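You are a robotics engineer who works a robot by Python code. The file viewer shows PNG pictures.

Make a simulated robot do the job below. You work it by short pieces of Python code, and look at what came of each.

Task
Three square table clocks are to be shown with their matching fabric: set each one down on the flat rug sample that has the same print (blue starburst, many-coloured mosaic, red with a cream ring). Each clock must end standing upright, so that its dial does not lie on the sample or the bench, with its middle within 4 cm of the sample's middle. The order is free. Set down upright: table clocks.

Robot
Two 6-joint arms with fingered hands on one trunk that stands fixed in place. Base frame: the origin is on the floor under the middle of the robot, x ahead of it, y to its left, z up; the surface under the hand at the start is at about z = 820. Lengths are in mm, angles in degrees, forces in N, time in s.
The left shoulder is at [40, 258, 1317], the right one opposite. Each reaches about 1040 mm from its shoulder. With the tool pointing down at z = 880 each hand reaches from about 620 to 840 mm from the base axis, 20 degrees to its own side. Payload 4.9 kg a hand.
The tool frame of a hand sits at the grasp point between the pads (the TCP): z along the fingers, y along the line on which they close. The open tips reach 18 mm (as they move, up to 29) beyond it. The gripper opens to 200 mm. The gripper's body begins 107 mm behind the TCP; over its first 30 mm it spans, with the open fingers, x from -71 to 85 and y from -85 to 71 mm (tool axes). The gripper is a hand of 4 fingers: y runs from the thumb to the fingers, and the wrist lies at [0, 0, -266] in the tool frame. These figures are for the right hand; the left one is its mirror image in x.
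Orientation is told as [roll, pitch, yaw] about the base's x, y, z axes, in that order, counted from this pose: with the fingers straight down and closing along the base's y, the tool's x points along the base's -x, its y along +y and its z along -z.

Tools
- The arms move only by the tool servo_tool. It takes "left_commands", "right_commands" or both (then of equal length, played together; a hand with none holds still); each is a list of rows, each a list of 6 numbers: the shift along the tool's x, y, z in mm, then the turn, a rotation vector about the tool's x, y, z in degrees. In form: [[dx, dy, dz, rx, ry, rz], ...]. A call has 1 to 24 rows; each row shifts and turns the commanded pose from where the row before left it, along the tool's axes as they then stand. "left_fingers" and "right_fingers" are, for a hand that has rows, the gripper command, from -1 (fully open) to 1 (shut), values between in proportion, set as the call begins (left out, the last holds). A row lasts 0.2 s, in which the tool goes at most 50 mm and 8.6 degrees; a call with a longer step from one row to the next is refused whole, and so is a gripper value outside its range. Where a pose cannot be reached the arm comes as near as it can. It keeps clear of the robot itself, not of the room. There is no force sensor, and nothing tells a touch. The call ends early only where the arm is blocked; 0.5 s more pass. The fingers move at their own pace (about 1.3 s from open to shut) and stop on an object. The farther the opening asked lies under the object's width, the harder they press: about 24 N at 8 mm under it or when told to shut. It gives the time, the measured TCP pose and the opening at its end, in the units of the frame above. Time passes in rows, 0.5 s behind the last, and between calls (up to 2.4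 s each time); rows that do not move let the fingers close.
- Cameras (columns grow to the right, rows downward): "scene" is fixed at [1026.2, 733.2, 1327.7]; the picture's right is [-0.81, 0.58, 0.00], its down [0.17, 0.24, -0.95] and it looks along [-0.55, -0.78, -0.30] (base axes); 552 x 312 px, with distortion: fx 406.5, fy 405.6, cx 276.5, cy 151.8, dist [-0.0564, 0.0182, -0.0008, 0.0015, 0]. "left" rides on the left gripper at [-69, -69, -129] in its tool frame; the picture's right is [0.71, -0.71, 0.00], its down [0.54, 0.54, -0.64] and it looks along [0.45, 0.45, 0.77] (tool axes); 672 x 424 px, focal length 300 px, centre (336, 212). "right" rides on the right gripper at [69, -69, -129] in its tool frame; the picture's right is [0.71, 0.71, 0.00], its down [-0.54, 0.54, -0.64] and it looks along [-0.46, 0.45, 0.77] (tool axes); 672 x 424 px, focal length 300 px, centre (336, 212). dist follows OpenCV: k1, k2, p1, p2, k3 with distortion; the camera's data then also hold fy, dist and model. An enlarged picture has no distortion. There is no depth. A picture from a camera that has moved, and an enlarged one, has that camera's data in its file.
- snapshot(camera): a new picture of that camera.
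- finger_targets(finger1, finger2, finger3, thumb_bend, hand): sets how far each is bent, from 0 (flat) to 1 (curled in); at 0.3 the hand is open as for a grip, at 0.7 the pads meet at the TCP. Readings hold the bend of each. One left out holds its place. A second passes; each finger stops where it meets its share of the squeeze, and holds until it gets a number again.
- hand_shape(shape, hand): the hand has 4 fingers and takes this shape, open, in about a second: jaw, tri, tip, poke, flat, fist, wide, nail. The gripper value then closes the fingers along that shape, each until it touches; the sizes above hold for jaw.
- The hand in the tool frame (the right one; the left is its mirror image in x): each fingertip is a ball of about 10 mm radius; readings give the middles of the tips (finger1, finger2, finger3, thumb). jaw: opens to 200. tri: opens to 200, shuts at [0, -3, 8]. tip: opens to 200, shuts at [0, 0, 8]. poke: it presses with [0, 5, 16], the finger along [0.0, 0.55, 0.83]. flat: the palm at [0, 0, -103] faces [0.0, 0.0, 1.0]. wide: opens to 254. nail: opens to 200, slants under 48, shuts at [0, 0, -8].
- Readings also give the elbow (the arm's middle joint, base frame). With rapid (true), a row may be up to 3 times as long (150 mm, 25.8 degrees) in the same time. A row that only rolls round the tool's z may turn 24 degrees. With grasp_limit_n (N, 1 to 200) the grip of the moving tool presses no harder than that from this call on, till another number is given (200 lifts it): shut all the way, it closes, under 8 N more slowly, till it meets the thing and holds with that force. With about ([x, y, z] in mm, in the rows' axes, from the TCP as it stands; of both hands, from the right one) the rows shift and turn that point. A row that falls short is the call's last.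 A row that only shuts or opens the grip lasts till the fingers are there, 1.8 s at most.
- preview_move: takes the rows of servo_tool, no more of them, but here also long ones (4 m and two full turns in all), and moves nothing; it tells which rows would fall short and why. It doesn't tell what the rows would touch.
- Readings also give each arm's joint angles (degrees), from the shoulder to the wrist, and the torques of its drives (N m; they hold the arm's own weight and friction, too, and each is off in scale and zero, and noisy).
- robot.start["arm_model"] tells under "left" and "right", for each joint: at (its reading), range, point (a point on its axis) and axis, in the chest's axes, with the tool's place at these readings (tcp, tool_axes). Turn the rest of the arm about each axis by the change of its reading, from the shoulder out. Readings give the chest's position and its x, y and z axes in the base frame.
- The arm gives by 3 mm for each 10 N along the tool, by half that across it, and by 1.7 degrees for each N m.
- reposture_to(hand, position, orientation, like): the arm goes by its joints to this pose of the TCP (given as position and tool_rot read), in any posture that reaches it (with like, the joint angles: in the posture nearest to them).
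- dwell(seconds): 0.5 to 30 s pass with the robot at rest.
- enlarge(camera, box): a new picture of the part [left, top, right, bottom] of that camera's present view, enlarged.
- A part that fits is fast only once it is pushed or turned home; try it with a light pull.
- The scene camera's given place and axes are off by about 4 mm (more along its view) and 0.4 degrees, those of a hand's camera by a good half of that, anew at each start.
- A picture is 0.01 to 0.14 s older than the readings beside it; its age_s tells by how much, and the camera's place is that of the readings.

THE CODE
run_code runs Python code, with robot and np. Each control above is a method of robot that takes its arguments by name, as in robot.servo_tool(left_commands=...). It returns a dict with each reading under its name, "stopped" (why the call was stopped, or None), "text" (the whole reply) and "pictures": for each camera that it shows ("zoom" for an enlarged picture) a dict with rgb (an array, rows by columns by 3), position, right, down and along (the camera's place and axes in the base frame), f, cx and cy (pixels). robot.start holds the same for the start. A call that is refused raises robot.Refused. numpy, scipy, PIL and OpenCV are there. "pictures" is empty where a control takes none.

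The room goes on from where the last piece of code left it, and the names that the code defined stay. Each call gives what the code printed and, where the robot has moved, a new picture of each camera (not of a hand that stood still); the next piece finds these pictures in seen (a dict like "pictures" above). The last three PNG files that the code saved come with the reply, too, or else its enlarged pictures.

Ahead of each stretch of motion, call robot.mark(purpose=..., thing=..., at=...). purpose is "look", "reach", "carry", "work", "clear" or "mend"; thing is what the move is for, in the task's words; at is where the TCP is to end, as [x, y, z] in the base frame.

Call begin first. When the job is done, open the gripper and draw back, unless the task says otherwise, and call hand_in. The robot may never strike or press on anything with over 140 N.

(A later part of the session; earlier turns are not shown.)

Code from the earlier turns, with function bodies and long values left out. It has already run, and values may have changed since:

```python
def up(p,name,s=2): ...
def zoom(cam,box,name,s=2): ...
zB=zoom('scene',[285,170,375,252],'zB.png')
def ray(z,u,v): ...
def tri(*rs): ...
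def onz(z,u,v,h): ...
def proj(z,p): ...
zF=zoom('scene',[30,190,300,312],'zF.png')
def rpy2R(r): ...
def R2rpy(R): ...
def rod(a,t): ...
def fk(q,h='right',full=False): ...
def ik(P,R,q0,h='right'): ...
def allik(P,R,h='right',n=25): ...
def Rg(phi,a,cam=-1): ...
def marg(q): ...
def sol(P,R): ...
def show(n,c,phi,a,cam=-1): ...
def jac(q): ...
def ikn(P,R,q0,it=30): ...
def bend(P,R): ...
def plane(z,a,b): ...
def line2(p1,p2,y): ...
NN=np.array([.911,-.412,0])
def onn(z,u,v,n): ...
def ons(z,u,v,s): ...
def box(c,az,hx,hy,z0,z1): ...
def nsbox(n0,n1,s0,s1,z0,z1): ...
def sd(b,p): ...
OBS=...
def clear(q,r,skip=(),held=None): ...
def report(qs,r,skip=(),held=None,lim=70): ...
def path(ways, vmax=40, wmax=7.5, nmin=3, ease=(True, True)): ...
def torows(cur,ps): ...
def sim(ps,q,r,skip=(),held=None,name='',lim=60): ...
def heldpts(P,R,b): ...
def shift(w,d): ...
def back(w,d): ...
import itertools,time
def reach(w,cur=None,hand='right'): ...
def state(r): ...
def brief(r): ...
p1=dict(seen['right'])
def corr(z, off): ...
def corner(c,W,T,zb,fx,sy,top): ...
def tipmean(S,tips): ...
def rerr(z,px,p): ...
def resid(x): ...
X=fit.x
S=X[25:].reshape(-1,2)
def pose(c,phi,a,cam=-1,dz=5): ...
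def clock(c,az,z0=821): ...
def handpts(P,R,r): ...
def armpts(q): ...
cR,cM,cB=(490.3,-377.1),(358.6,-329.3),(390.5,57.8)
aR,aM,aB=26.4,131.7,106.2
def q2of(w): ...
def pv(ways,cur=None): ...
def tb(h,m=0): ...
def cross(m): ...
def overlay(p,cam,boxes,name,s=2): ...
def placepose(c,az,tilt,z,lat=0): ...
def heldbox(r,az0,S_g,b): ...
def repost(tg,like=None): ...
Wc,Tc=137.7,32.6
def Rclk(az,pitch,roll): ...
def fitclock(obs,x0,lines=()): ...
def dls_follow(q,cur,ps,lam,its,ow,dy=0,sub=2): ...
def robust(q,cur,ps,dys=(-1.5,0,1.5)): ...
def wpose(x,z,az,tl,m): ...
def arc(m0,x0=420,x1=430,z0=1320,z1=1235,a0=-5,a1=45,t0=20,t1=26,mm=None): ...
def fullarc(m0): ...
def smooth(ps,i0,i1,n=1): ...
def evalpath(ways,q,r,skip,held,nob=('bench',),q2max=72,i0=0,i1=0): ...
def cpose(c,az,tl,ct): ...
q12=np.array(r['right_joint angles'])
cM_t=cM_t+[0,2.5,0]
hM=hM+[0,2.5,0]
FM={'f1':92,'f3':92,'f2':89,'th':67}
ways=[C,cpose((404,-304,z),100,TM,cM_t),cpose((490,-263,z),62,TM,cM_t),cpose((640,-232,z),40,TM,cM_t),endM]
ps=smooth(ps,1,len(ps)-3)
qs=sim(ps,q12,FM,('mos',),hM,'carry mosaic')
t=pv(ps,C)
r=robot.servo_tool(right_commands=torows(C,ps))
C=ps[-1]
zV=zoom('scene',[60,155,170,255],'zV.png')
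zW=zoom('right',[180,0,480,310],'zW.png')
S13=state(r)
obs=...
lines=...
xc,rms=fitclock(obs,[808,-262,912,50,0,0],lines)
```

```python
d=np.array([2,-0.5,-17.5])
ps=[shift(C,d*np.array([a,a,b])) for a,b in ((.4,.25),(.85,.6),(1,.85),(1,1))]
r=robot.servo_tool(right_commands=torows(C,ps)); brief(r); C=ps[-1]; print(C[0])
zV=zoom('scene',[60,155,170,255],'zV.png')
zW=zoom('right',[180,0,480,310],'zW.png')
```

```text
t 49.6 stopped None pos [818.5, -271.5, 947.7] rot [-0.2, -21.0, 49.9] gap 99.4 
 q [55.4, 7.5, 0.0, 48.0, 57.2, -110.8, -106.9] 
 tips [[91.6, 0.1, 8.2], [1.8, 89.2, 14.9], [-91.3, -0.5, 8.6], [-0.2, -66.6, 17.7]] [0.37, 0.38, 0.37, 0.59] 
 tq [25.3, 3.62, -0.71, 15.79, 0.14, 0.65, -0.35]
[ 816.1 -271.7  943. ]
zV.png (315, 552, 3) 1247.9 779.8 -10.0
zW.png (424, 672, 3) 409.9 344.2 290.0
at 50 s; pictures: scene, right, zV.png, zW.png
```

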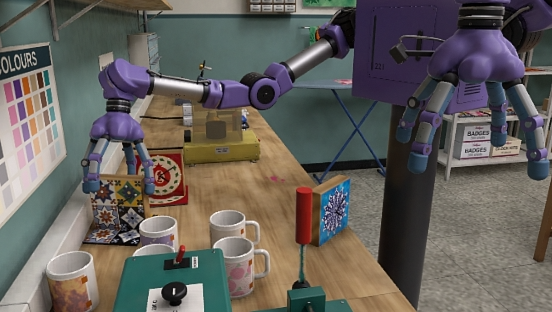

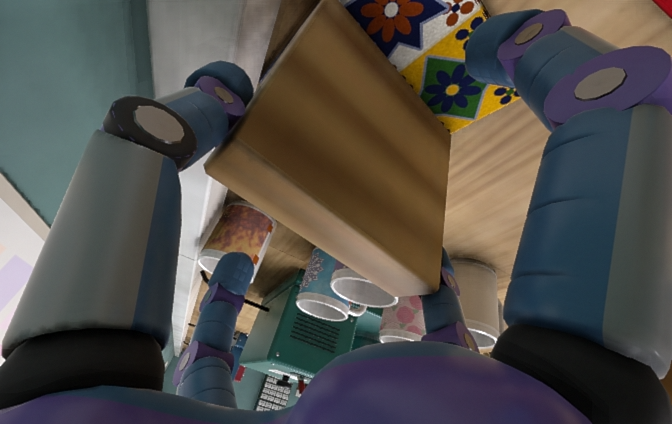

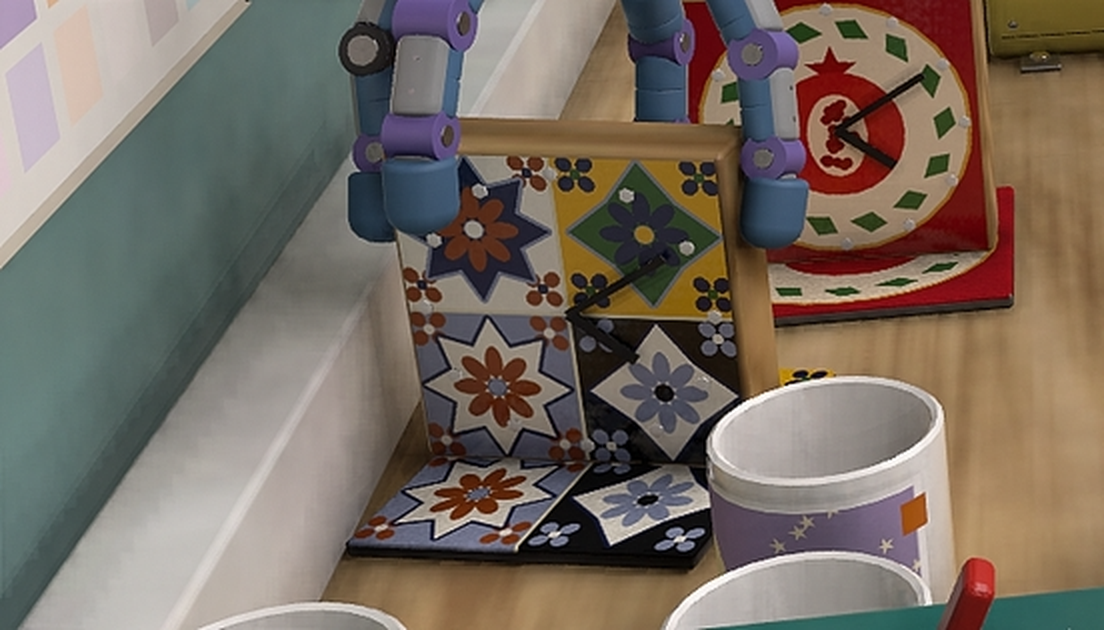

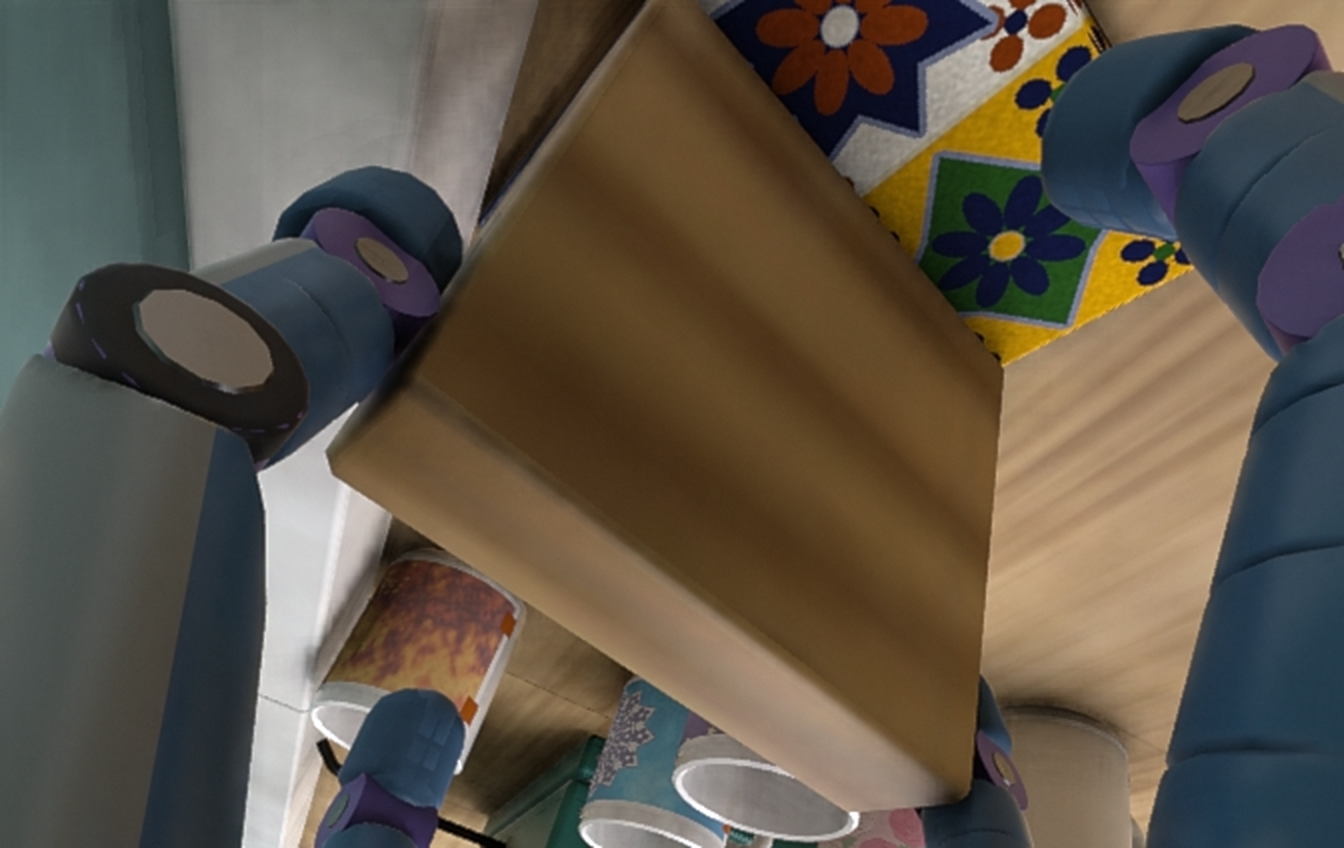

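```python
zc_=corr(zW,X[6:12])
print('wall n',[round(onz(zc_,*p,902)@NN) for p in [(177,5),(189,255)]],'trunk foot',[round(onz(zc_,*p,821)@NN) for p in [(535,2),(487,195)]],'edge',[round(onz(zc_,*p,902)@NN) for p in [(425,2),(412,160)]])
q14=np.array(r['right_joint angles'])
OBS['mos']=clock((811,-262),50.5,826.6)
TB=87
gB=pose((*cB,935),aB,TB,dz=10); qgB,e=ikn(*gB,[-1,-8,0,96,130,-136,-124]); print(qgB,e,jac(qgB)[3][4],{k:v for k,v in clear(qgB,{'f1':20,'f2':97,'f3':97,'th':97}).items() if v[0]<70})
nB=np.array([np.cos(np.radians(aB)),np.sin(np.radians(aB)),0])
preB=pose(np.array([*cB,960])-70*nB,aB,TB-3,dz=10); qpB,e=ikn(*preB,qgB); print(qpB,{k:v for k,v in clear(qpB,97).items() if v[0]<70})
up2=shift(C,C[1]@[0,9,0]+np.array([-6,0,62]))
res=[];t0=time.time()
for (x1,y1,z1,a1,t1),(x2,y2,z2,a2,t2) in itertools.product([(680,y,z,a,t) for y in (-225,-190) for z in (1010,1030) for a in (50,62) for t in (34,44)],[(520,y,z,a,t) for y in (-110,-70) for z in (985,1005) for a in (72,85) for t in (60,72)]):
    rr=evalpath([up2,pose((x1,y1,z1),a1,t1,dz=8),pose((x2,y2,z2),a2,t2,dz=8),preB],q14,96,('wall','bench'),None,i0=1)
    res.append((round(min(rr[0],rr[1]*2.2)),(x1,y1,z1,a1,t1),(x2,y2,z2,a2,t2),rr[:4]))
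res.sort(key=lambda a:-a[0]); print(*res[:10],sep='\n'); print(time.time()-t0)
```

```text
wall n [978, 978] trunk foot [936, 934] edge [936, 933]
[  -0.7   -8.1    0.    95.7  131.9 -136.7 -124.1] 1.6704718168789714e-05 [ 467.3 -206.6  949.3] {'bench': (26, 'cam'), 'mug2': (69, 'cam'), 'mug2h': (54, 'th'), 'blu': (-24, 'f1')}
[   2.6    2.4    0.    98.2  140.2 -135.7 -119.6] {'bench': (32, 'f1'), 'mug2h': (65, 'th'), 'blu': (51, 'f2')}
(41, (680, -225, 1030, 50, 34), (520, -110, 985, 72, 60), (41, 24, 21, ('mos', 'th', 1)))
(41, (680, -225, 1030, 50, 34), (520, -110, 985, 72, 72), (41, 24, 20, ('mos', 'th', 1)))
(41, (680, -225, 1030, 50, 34), (520, -110, 985, 85, 60), (41, 24, 20, ('mos', 'th', 1)))
(41, (680, -225, 1030, 50, 34), (520, -110, 1005, 85, 60), (41, 24, 20, ('mos', 'th', 1)))
(41, (680, -225, 1030, 50, 34), (520, -70, 985, 85, 60), (41, 24, 20, ('mos', 'th', 1)))
(41, (680, -225, 1030, 50, 34), (520, -70, 985, 85, 72), (41, 24, 20, ('mos', 'th', 1)))
(41, (680, -225, 1030, 50, 34), (520, -70, 1005, 85, 72), (41, 24, 20, ('mos', 'th', 1)))
(41, (680, -225, 1030, 50, 44), (520, -110, 985, 85, 60), (41, 24, 20, ('mos', 'th', 1)))
(41, (680, -225, 1030, 50, 44), (520, -70, 985, 85, 60), (41, 24, 20, ('mos', 'th', 1)))
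(41, (680, -225, 1030, 50, 44), (520, -70, 985, 85, 72), (41, 24, 20, ('mos', 'th', 1)))
12.253103256225586
at 50 s; pictures: none, as the robot has not moved
```

```python
cs=lambda z:corr(z,X[:6]); ch=lambda z:corr(z,X[6:12])
print('mug2',tri(ray(ch(p1),678,570),ray(cs(zF),813,230)),'handle',tri(ray(ch(p1),753,545),ray(cs(zF),940,285)))
print('mug1',tri(ray(ch(p1),531,540),ray(cs(zF),536,256)),'mug3',tri(ray(ch(p1),671,617),ray(cs(zF),836,345)))
ways=[up2,pose((680,-222,1025),55,35,dz=8),pose((525,-105,992),82,62,dz=8),preB]
ps=path(ways,vmax=42,wmax=7.8); ps=smooth(ps,1,len(ps)-3)
qs=sim(ps,q14,96,name='to blue',lim=70); print(pv([up2]+ps,C))
ps0=[C,shift(C,C[1]@[0,5,0]+np.array([0,0,4]))]+path([shift(C,C[1]@[0,5,0]+np.array([0,0,4])),shift(C,C[1]@[0,9,0]+np.array([-1,0,30])),up2],vmax=25,ease=(True,False))
qs=sim(ps0,q14,96,name='up',lim=70)
```

```text
mug2 (array([641.4,  -3.7, 912.2]), [1.1, 1.1]) handle (array([578.4,  25. , 870.4]), [1.2, 1.2])
mug1 (array([778.2, -58.7, 912. ]), [3.5, 3.5]) mug3 (array([690.7, 109.9, 911.3]), [0.8, 0.8])
to blue 16 rows, ik err 0.0
  clear {'bench': (33, 'f1', 15), 'wall': (42, 'th', 0), 'brk1': (44, 'fore', 0), 'brk2': (39, 'fore', 0), 'mug2': (56, 'th', 12), 'mug2h': (64, 'th', 13), 'red': (58, 'cam', 7), 'mos': (28, 'th', 0), 'blu': (51, 'f2', 15)}
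  qmin [   2.6    2.4    0.    61.5   67.5 -135.7 -121.5] qmax [  52.8   20.7    0.   109.8  140.2 -109.7  -83.1] margin [68.6 25.4 34.2 23.8 28.3 50.5] maxstep [ 6.2  3.7  0.  10.6  7.4  6.2  6.9]
every row is in reach
up 6 rows, ik err 0.0
  clear {'bench': (69, 'f1', 0), 'trunk': (22, 'th', 0), 'wall': (18, 'th', 0), 'brk1': (34, 'fore', 5), 'brk2': (40, 'fore', 5), 'red': (58, 'f1', 0), 'mos': (5, 'f2', 0)}
  qmin [  54.2    7.3    0.    48.    57.4 -123.1 -107.2] qmax [  55.3    7.5    0.    56.7   64.5 -110.7  -97. ] margin [114.7  30.3  46.   99.5  40.9  64.8] maxstep [0.8 0.2 0.  2.2 2.3 3.7 2.9]
at 50 s; pictures: scene
```

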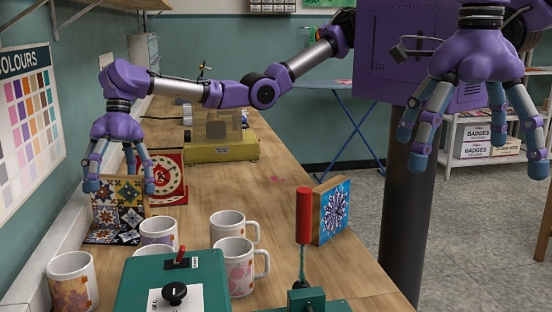

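```python
robot.mark(purpose='clear',thing='many-coloured mosaic table clock',at=[float(v) for v in up2[0].round()])
a1=shift(C,[0,0,1.5]); a2=shift(C,[0,0,3]); a3=shift(C,C[1]@[0,3,0]+np.array([0,0,4]))
ps0=[a1,a2,a3]+path([a3,shift(C,C[1]@[0,8,0]+np.array([-1,0,30])),up2],vmax=25,ease=(True,False))
r=robot.servo_tool(right_commands=torows(C,ps0),right_fingers=-0.73); brief(r); C=up2
z=robot.enlarge(camera='scene',box=[60,140,200,255])['pictures']['zoom']
overlay(z,'s',[OBS['mos'],OBS['red']],'ov2.png')
if r['stopped'] is None and r['right_finger_gap']>160 and np.linalg.norm(np.array(r['right_position'])-up2[0])<5:
    robot.mark(purpose='reach',thing='blue starburst table clock',at=[float(v) for v in gB[0].round()])
    r=robot.servo_tool(right_commands=torows(C,ps)); brief(r); C=preB; print(C[0],R2rpy(C[1]))
overlay(robot.snapshot(camera='right')['pictures']['right'],'h',[OBS['blu']],'ov.png')
```

```text
t 51.4 stopped None pos [802.6, -265.4, 1003.3] rot [-0.2, -20.9, 49.8] gap 190.8 
 q [55.1, 7.4, 0.0, 56.9, 64.1, -122.9, -96.9] 
 tips [[106.3, -0.4, 8.1], [-0.1, 110.8, 8.0], [-106.0, -0.9, 8.4], [0.0, -97.2, 8.2]] [0.32, 0.3, 0.32, 0.33] 
 tq [28.11, 3.76, -1.01, 16.24, 0.61, 0.74, -0.23]
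t 55.7 stopped None pos [413.0, -17.4, 962.2] rot [-0.6, -84.1, 107.0] gap 175.4 
 q [2.7, 2.2, 0.0, 98.4, 140.2, -135.8, -119.4] 
 tips [[96.3, -0.1, 7.3], [0.1, 96.2, 9.1], [-95.6, 0.8, 8.2], [0.1, -95.6, 7.7]] [0.35, 0.35, 0.35, 0.35] 
 tq [12.35, 0.49, -0.73, 15.93, 2.16, 1.55, -0.25]
[412.8 -19.  961. ] [ -0.  -84.  106.2]
at 56 s; pictures: scene, right, ov2.png, ov.png
```

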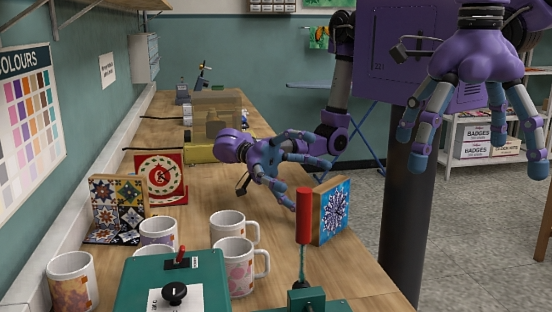

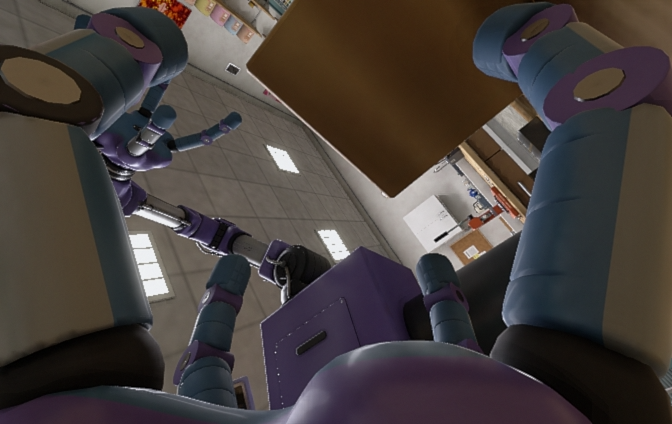

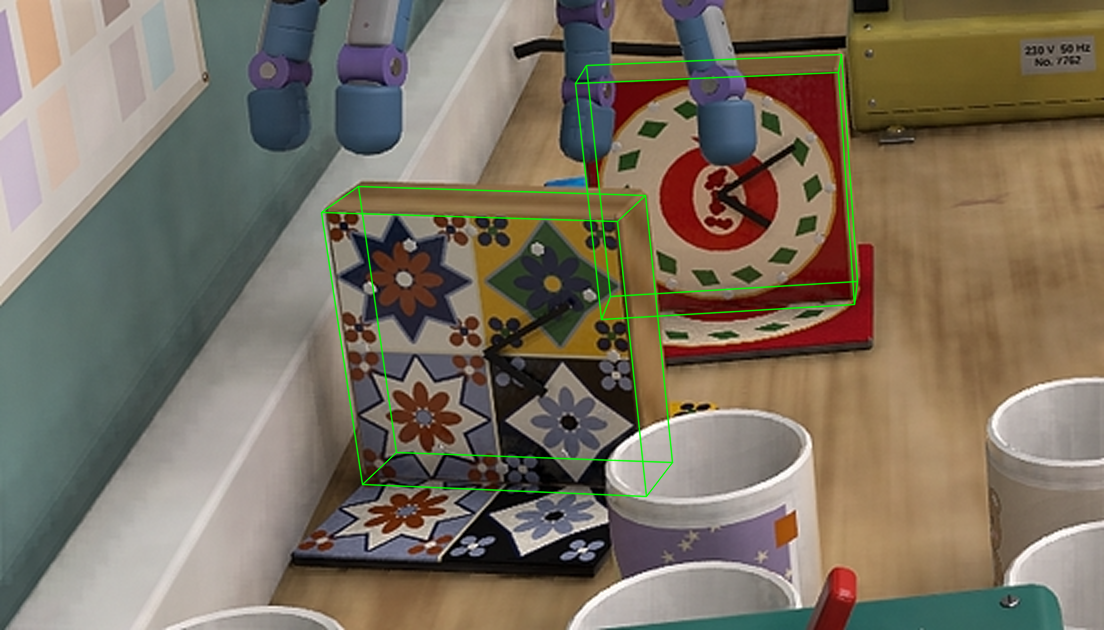

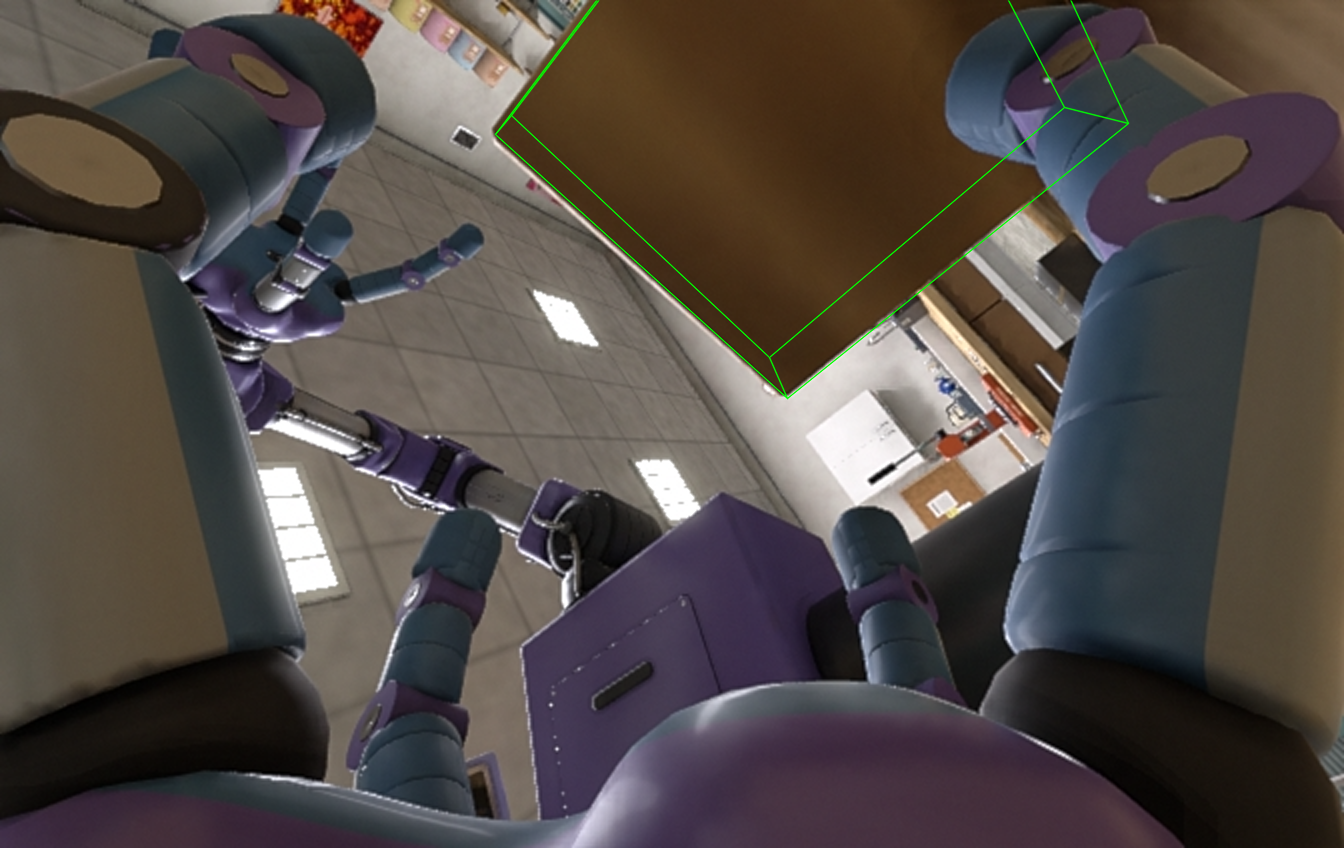

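```python
zX=zoom('right',[220,0,560,215],'zX.png')
r=robot.finger_targets(finger1=1.0,hand='right'); brief(r)
zY=zoom('scene',[225,120,355,250],'zY.png')
```

```text
zX.png (424, 672, 3) 591.0 229.5 418.1
t 57.0 stopped None pos [412.8, -17.6, 962.2] rot [-0.7, -83.9, 106.7] gap 94.2 
 q [2.6, 2.2, 0.0, 98.5, 140.1, -135.7, -119.4] 
 tips [[52.1, -0.2, 8.9], [0.1, 96.2, 9.1], [-95.6, 0.8, 8.2], [0.1, -95.6, 7.7]] [0.53, 0.35, 0.35, 0.37] 
 tq [13.08, -0.02, -0.71, 16.19, 2.18, 1.68, -0.32]
zY.png (315, 552, 3) 977.1 243.4 76.6
at 57 s; pictures: scene, right, zX.png, zY.png
```

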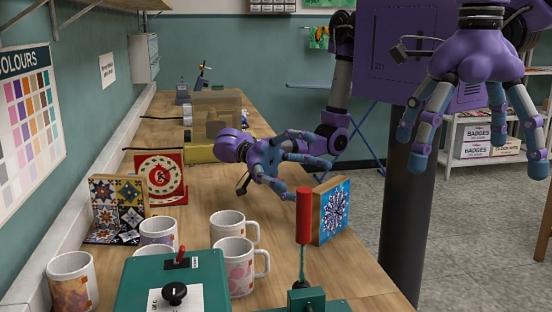

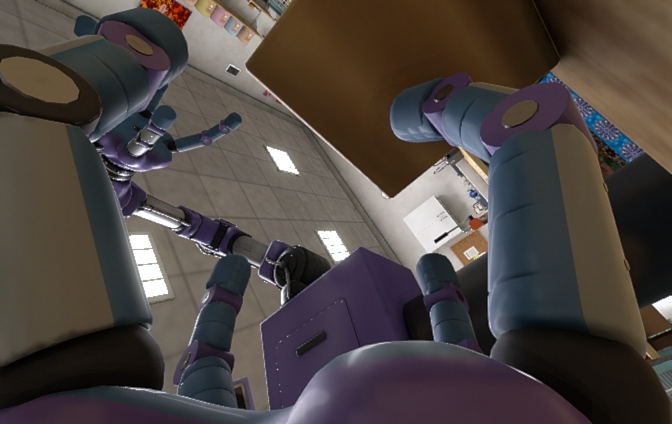

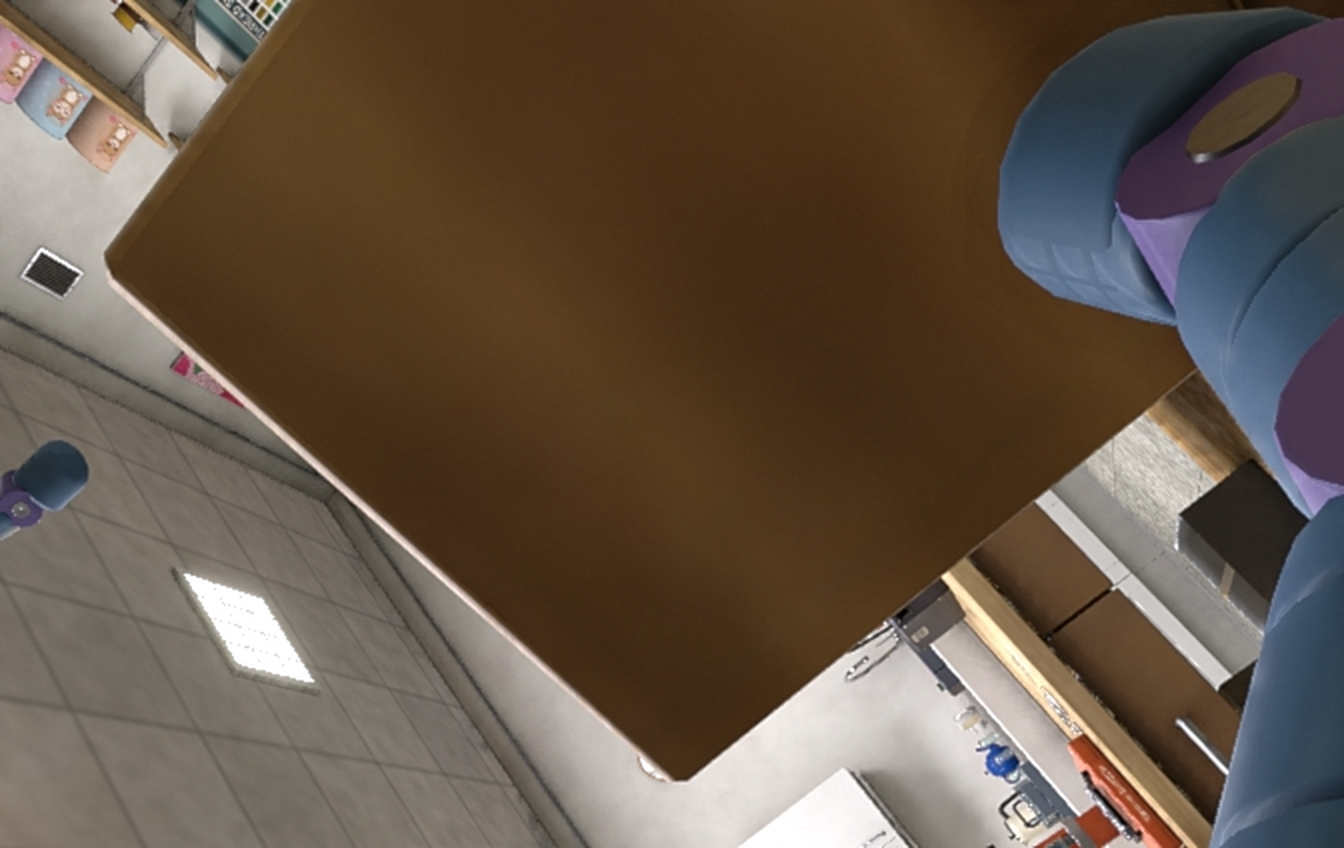

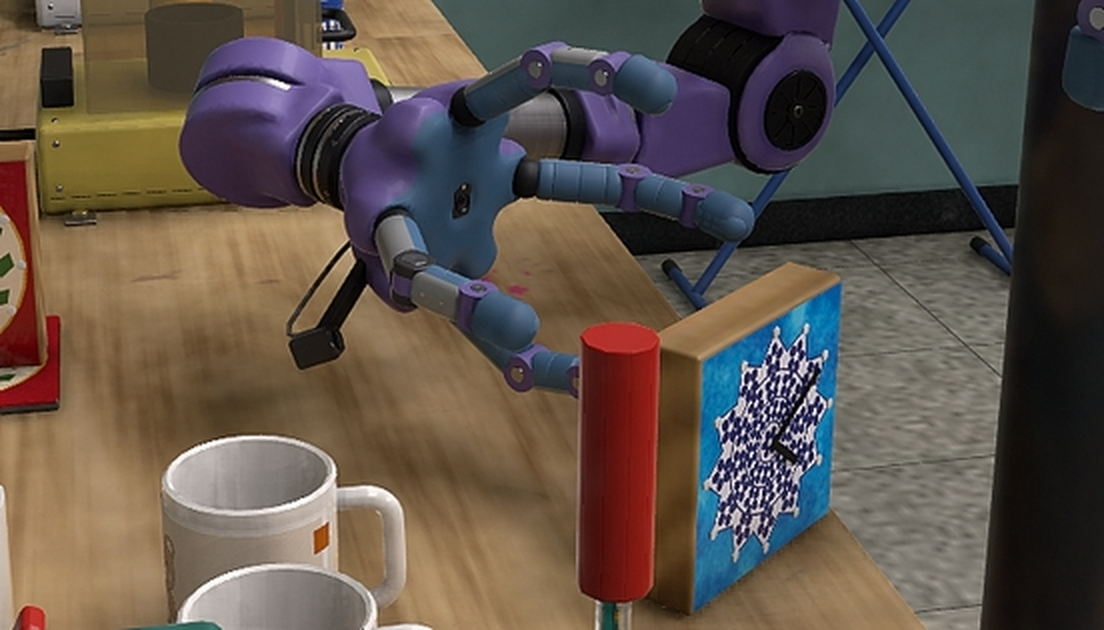

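```python
r=robot.dwell(seconds=1.5); brief(r)
zY=zoom('scene',[235,125,335,225],'zY.png')
pB=robot.snapshot(camera='right')['pictures']['right']; up(pB,'r2.png',2); pB=dict(pB,s=2)
```

```text
t 58.5 stopped None pos [412.8, -17.6, 962.2] rot [-0.7, -83.9, 106.7] gap 85.6 
 q [2.6, 2.2, 0.0, 98.5, 140.1, -135.7, -119.4] 
 tips [[-2.1, -0.3, -19.8], [0.1, 96.2, 9.1], [-95.6, 0.8, 8.2], [0.5, -96.2, 7.9]] [0.81, 0.35, 0.35, 0.38] 
 tq [12.65, 0.08, -0.27, 15.6, 2.28, 1.78, -0.21]
zY.png (315, 552, 3) 1272.3 249.3 84.0
at 58 s; pictures: scene, right, zY.png, r2.png
```

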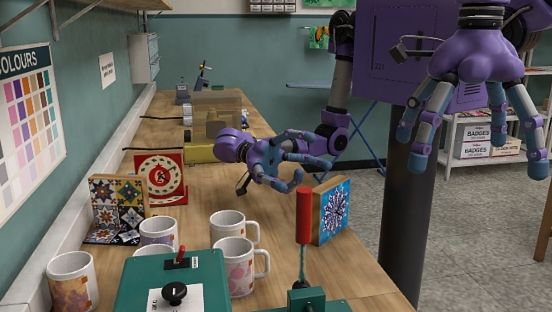

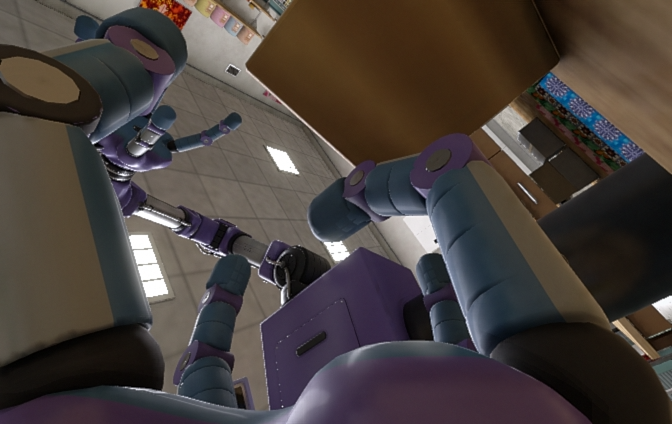

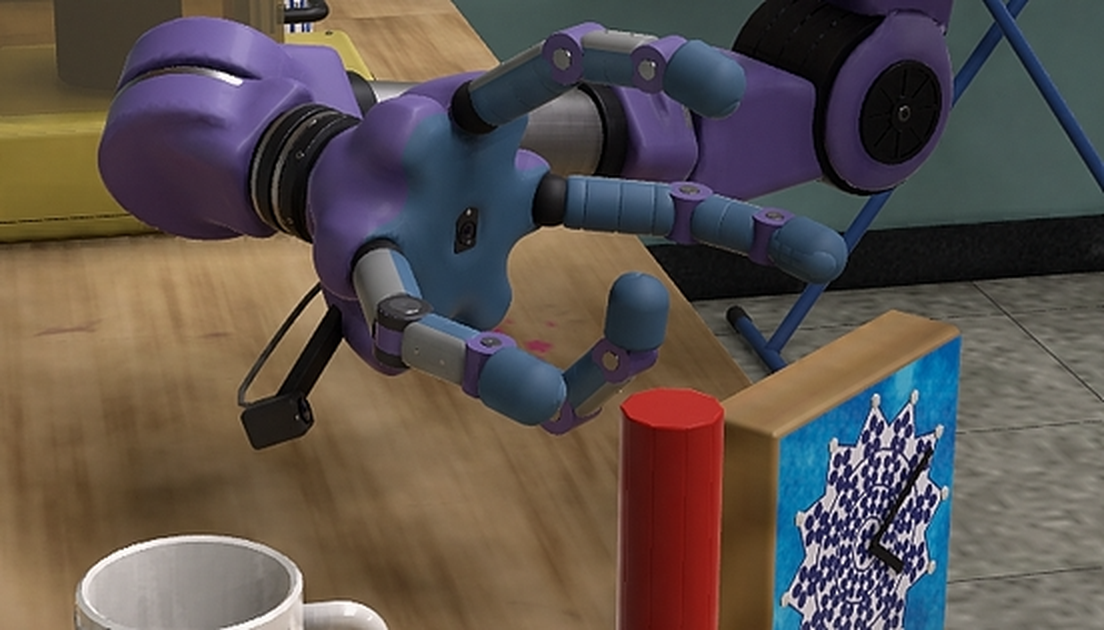

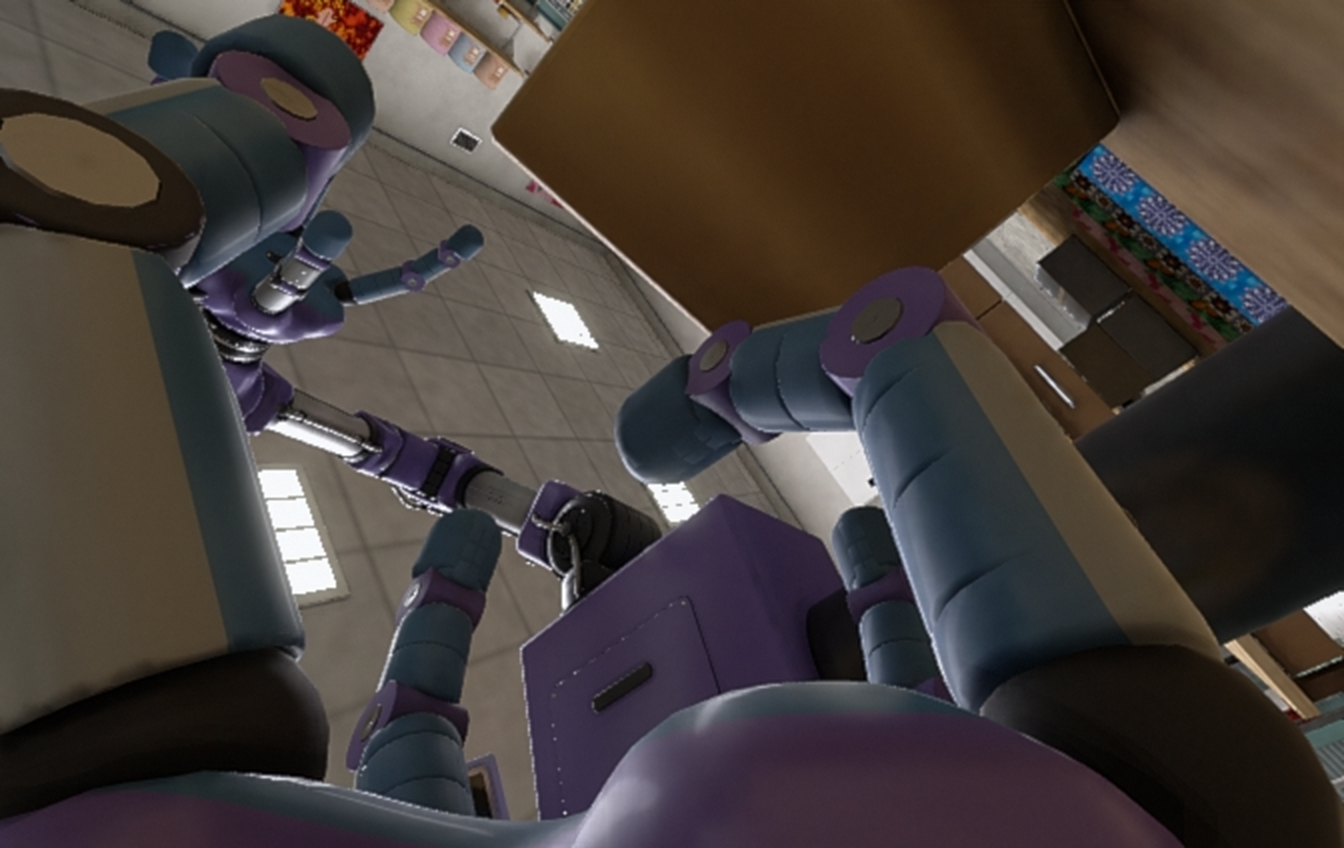

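```python
obs=[(-1,-1,1,zX,'h',(101,266)),(-1,1,1,zX,'h',(680,788)),(-1,1,0,pB,'h',(1121,121)),
 (1,-1,1,zB,'s',(480,183)),(1,1,1,zB,'s',(704,56)),(-1,1,1,zB,'s',(622,32)),(1,-1,0,zB,'s',(469,591)),(1,1,0,zB,'s',(686,428))]
lines=[(((-1,-1,0),(-1,-1,1)),zX,'h',(290,2)),(((-1,1,0),(-1,1,1)),zX,'h',(1195,372)),(((-1,-1,0),(-1,1,0)),pB,'h',(1068,2))]
xb,rms=fitclock(obs,[*cB,890,aB,0,0],lines); print(xb,rms)
xb2,rms=fitclock(obs[:3],[*cB,890,aB,0,0],lines); print('hand only',xb2,rms)
print('tool now',state(r)[0],'cmd',C[0])
```

```text
[391.2  58.2 890.5 106.3  -0.4   0. ] 0.5928336504396701
hand only [392.4  56.4 890.9 106.   -0.7   0. ] 0.35067020058691084
tool now [412.8 -17.6 962.2] cmd [412.8 -19.  961. ]
at 58 s; pictures: none, as the robot has not moved
```

```python
cB=(391.6,57.4); aB=106.2; OBS['blu']=clock(cB,aB)
gB=pose(np.array([*cB,932])-2.5*nB,aB,87,dz=8)
ps=path([C,pose(np.array([*cB,937])-32*nB,aB,86.3,dz=8),gB],vmax=16)
FB={'f1':60,'f2':96,'f3':96,'th':96}
qs=sim(ps,np.array(r['right_joint angles']),FB,('blu',),name='in'); t=pv(ps,C); print(t, pv(ps+[shift(gB,5*nB)],C))
if t.startswith('every'):
    r=robot.servo_tool(right_commands=torows(C,ps)); brief(r); C=gB; print(C[0],R2rpy(C[1]))
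overlay(robot.snapshot(camera='right')['pictures']['right'],'h',[OBS['blu']],'ov.png')
z=robot.enlarge(camera='scene',box=[235,145,360,255])['pictures']['zoom']
overlay(z,'s',[OBS['blu']],'ov2.png')
S=state(r); lB=np.array([-nB[1],nB[0],0])
for t in r['right_fingertips']:
    p=S[0]+S[1]@np.array(t)-[*cB,0]; print(round(p@nB,1),round(p@lB,1),round(p[2],1))
```

```text
in 8 rows, ik err 0.0
  clear {'bench': (20, 'f1', 6), 'mug2h': (52, 'th', 5)}
  qmin [  -0.5   -7.8    0.    95.1  131.8 -136.5 -124.7] qmax [   2.5    1.9    0.    97.9  139.8 -135.7 -120. ] margin [65.5 15.2 46.1 24.2 27.5 47.3] maxstep [0.6 2.  0.  1.  1.7 0.2 1.4]
every row is in reach every row is in reach
t 60.6 stopped None pos [395.7, 49.5, 933.0] rot [3.7, -87.1, 102.6] gap 104.4 
 q [-0.3, -8.1, 0.0, 95.0, 131.7, -136.7, -124.4] 
 tips [[-26.7, 0.7, -57.2], [0.1, 96.2, 9.1], [-95.6, 0.8, 8.2], [0.5, -96.2, 7.9]] [1.0, 0.35, 0.35, 0.38] 
 tq [11.06, -5.23, -0.43, 15.04, 2.24, 1.39, -0.41]
[394.5  47.3 932.4] [ -0.  -87.  106.2]
-64.5 -1.2 962.6
0.2 94.5 932.8
4.3 -1.2 1028.1
-0.7 -97.9 931.8
at 61 s; pictures: scene, right, ov.png, ov2.png
```

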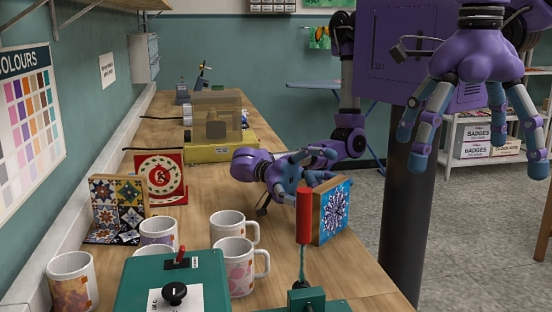

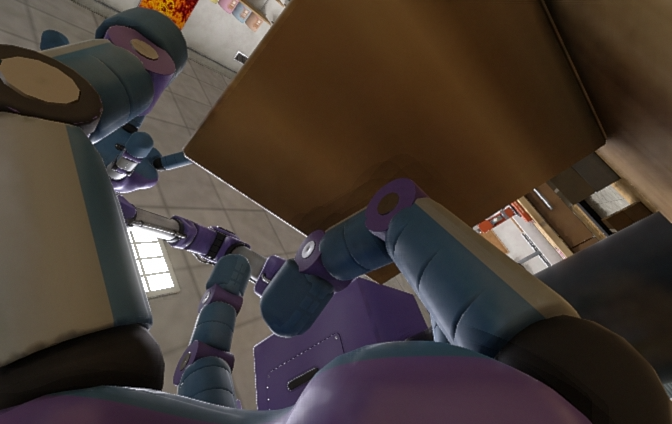

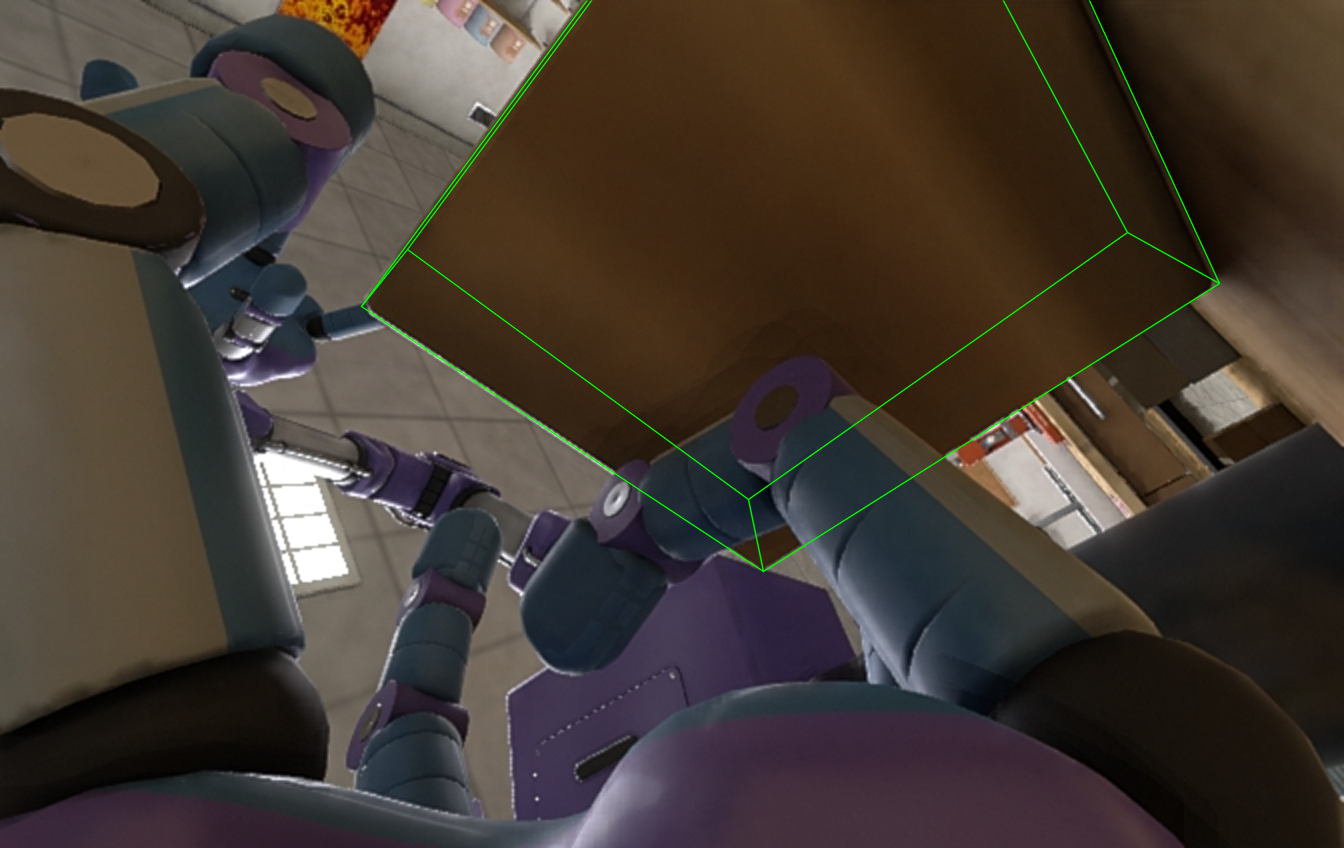

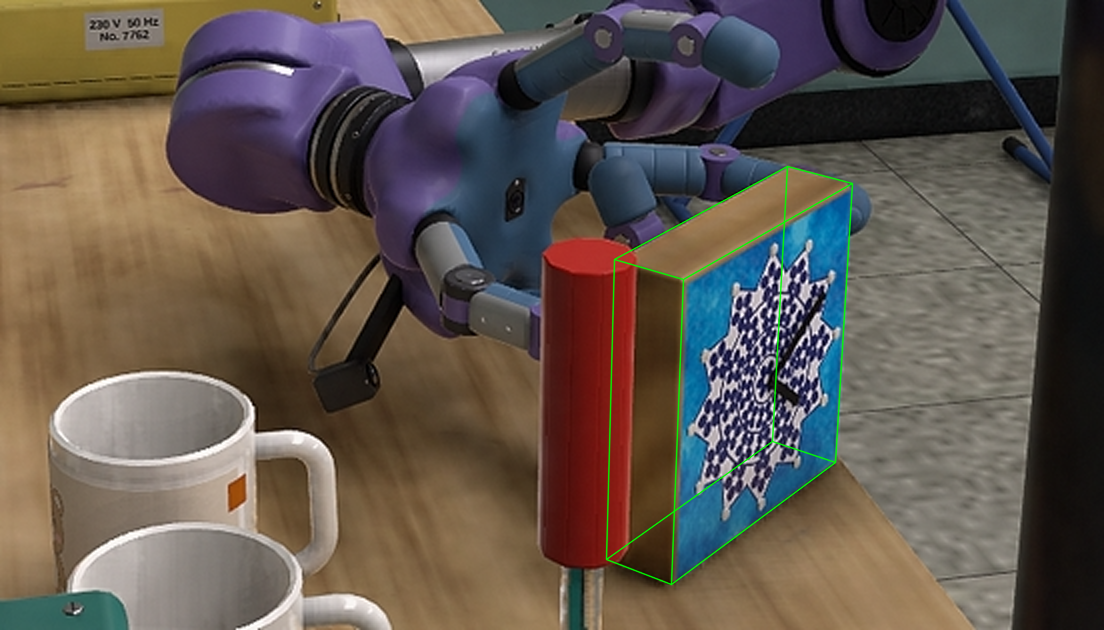

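```python
r=robot.finger_targets(finger2=0.7,thumb_bend=0.7,hand='right'); brief(r)
S=state(r)
for t in r['right_fingertips']:
    p=S[0]+S[1]@np.array(t)-[*cB,0]; print(round(p@nB,1),round(p@lB,1),round(p[2],1))
overlay(robot.snapshot(camera='right')['pictures']['right'],'h',[OBS['blu']],'ov.png')
z=robot.enlarge(camera='scene',box=[235,145,360,255])['pictures']['zoom']
overlay(z,'s',[OBS['blu']],'ov2.png')
```

```text
t 61.9 stopped None pos [396.1, 49.0, 933.4] rot [2.9, -87.0, 103.4] gap 89.3 
 q [-0.3, -8.0, 0.0, 95.0, 131.8, -136.7, -124.4] 
 tips [[-26.7, 0.7, -57.2], [0.9, 88.9, 15.1], [-95.6, 0.8, 8.2], [0.6, -66.4, 19.4]] [1.0, 0.38, 0.35, 0.6] 
 tq [10.87, -4.72, -0.05, 14.61, 2.05, 1.17, -0.29]
-65.0 -1.4 963.1
5.6 87.0 931.9
3.9 -1.4 1028.4
10.1 -68.3 931.6
at 62 s; pictures: scene, right, ov.png, ov2.png
```

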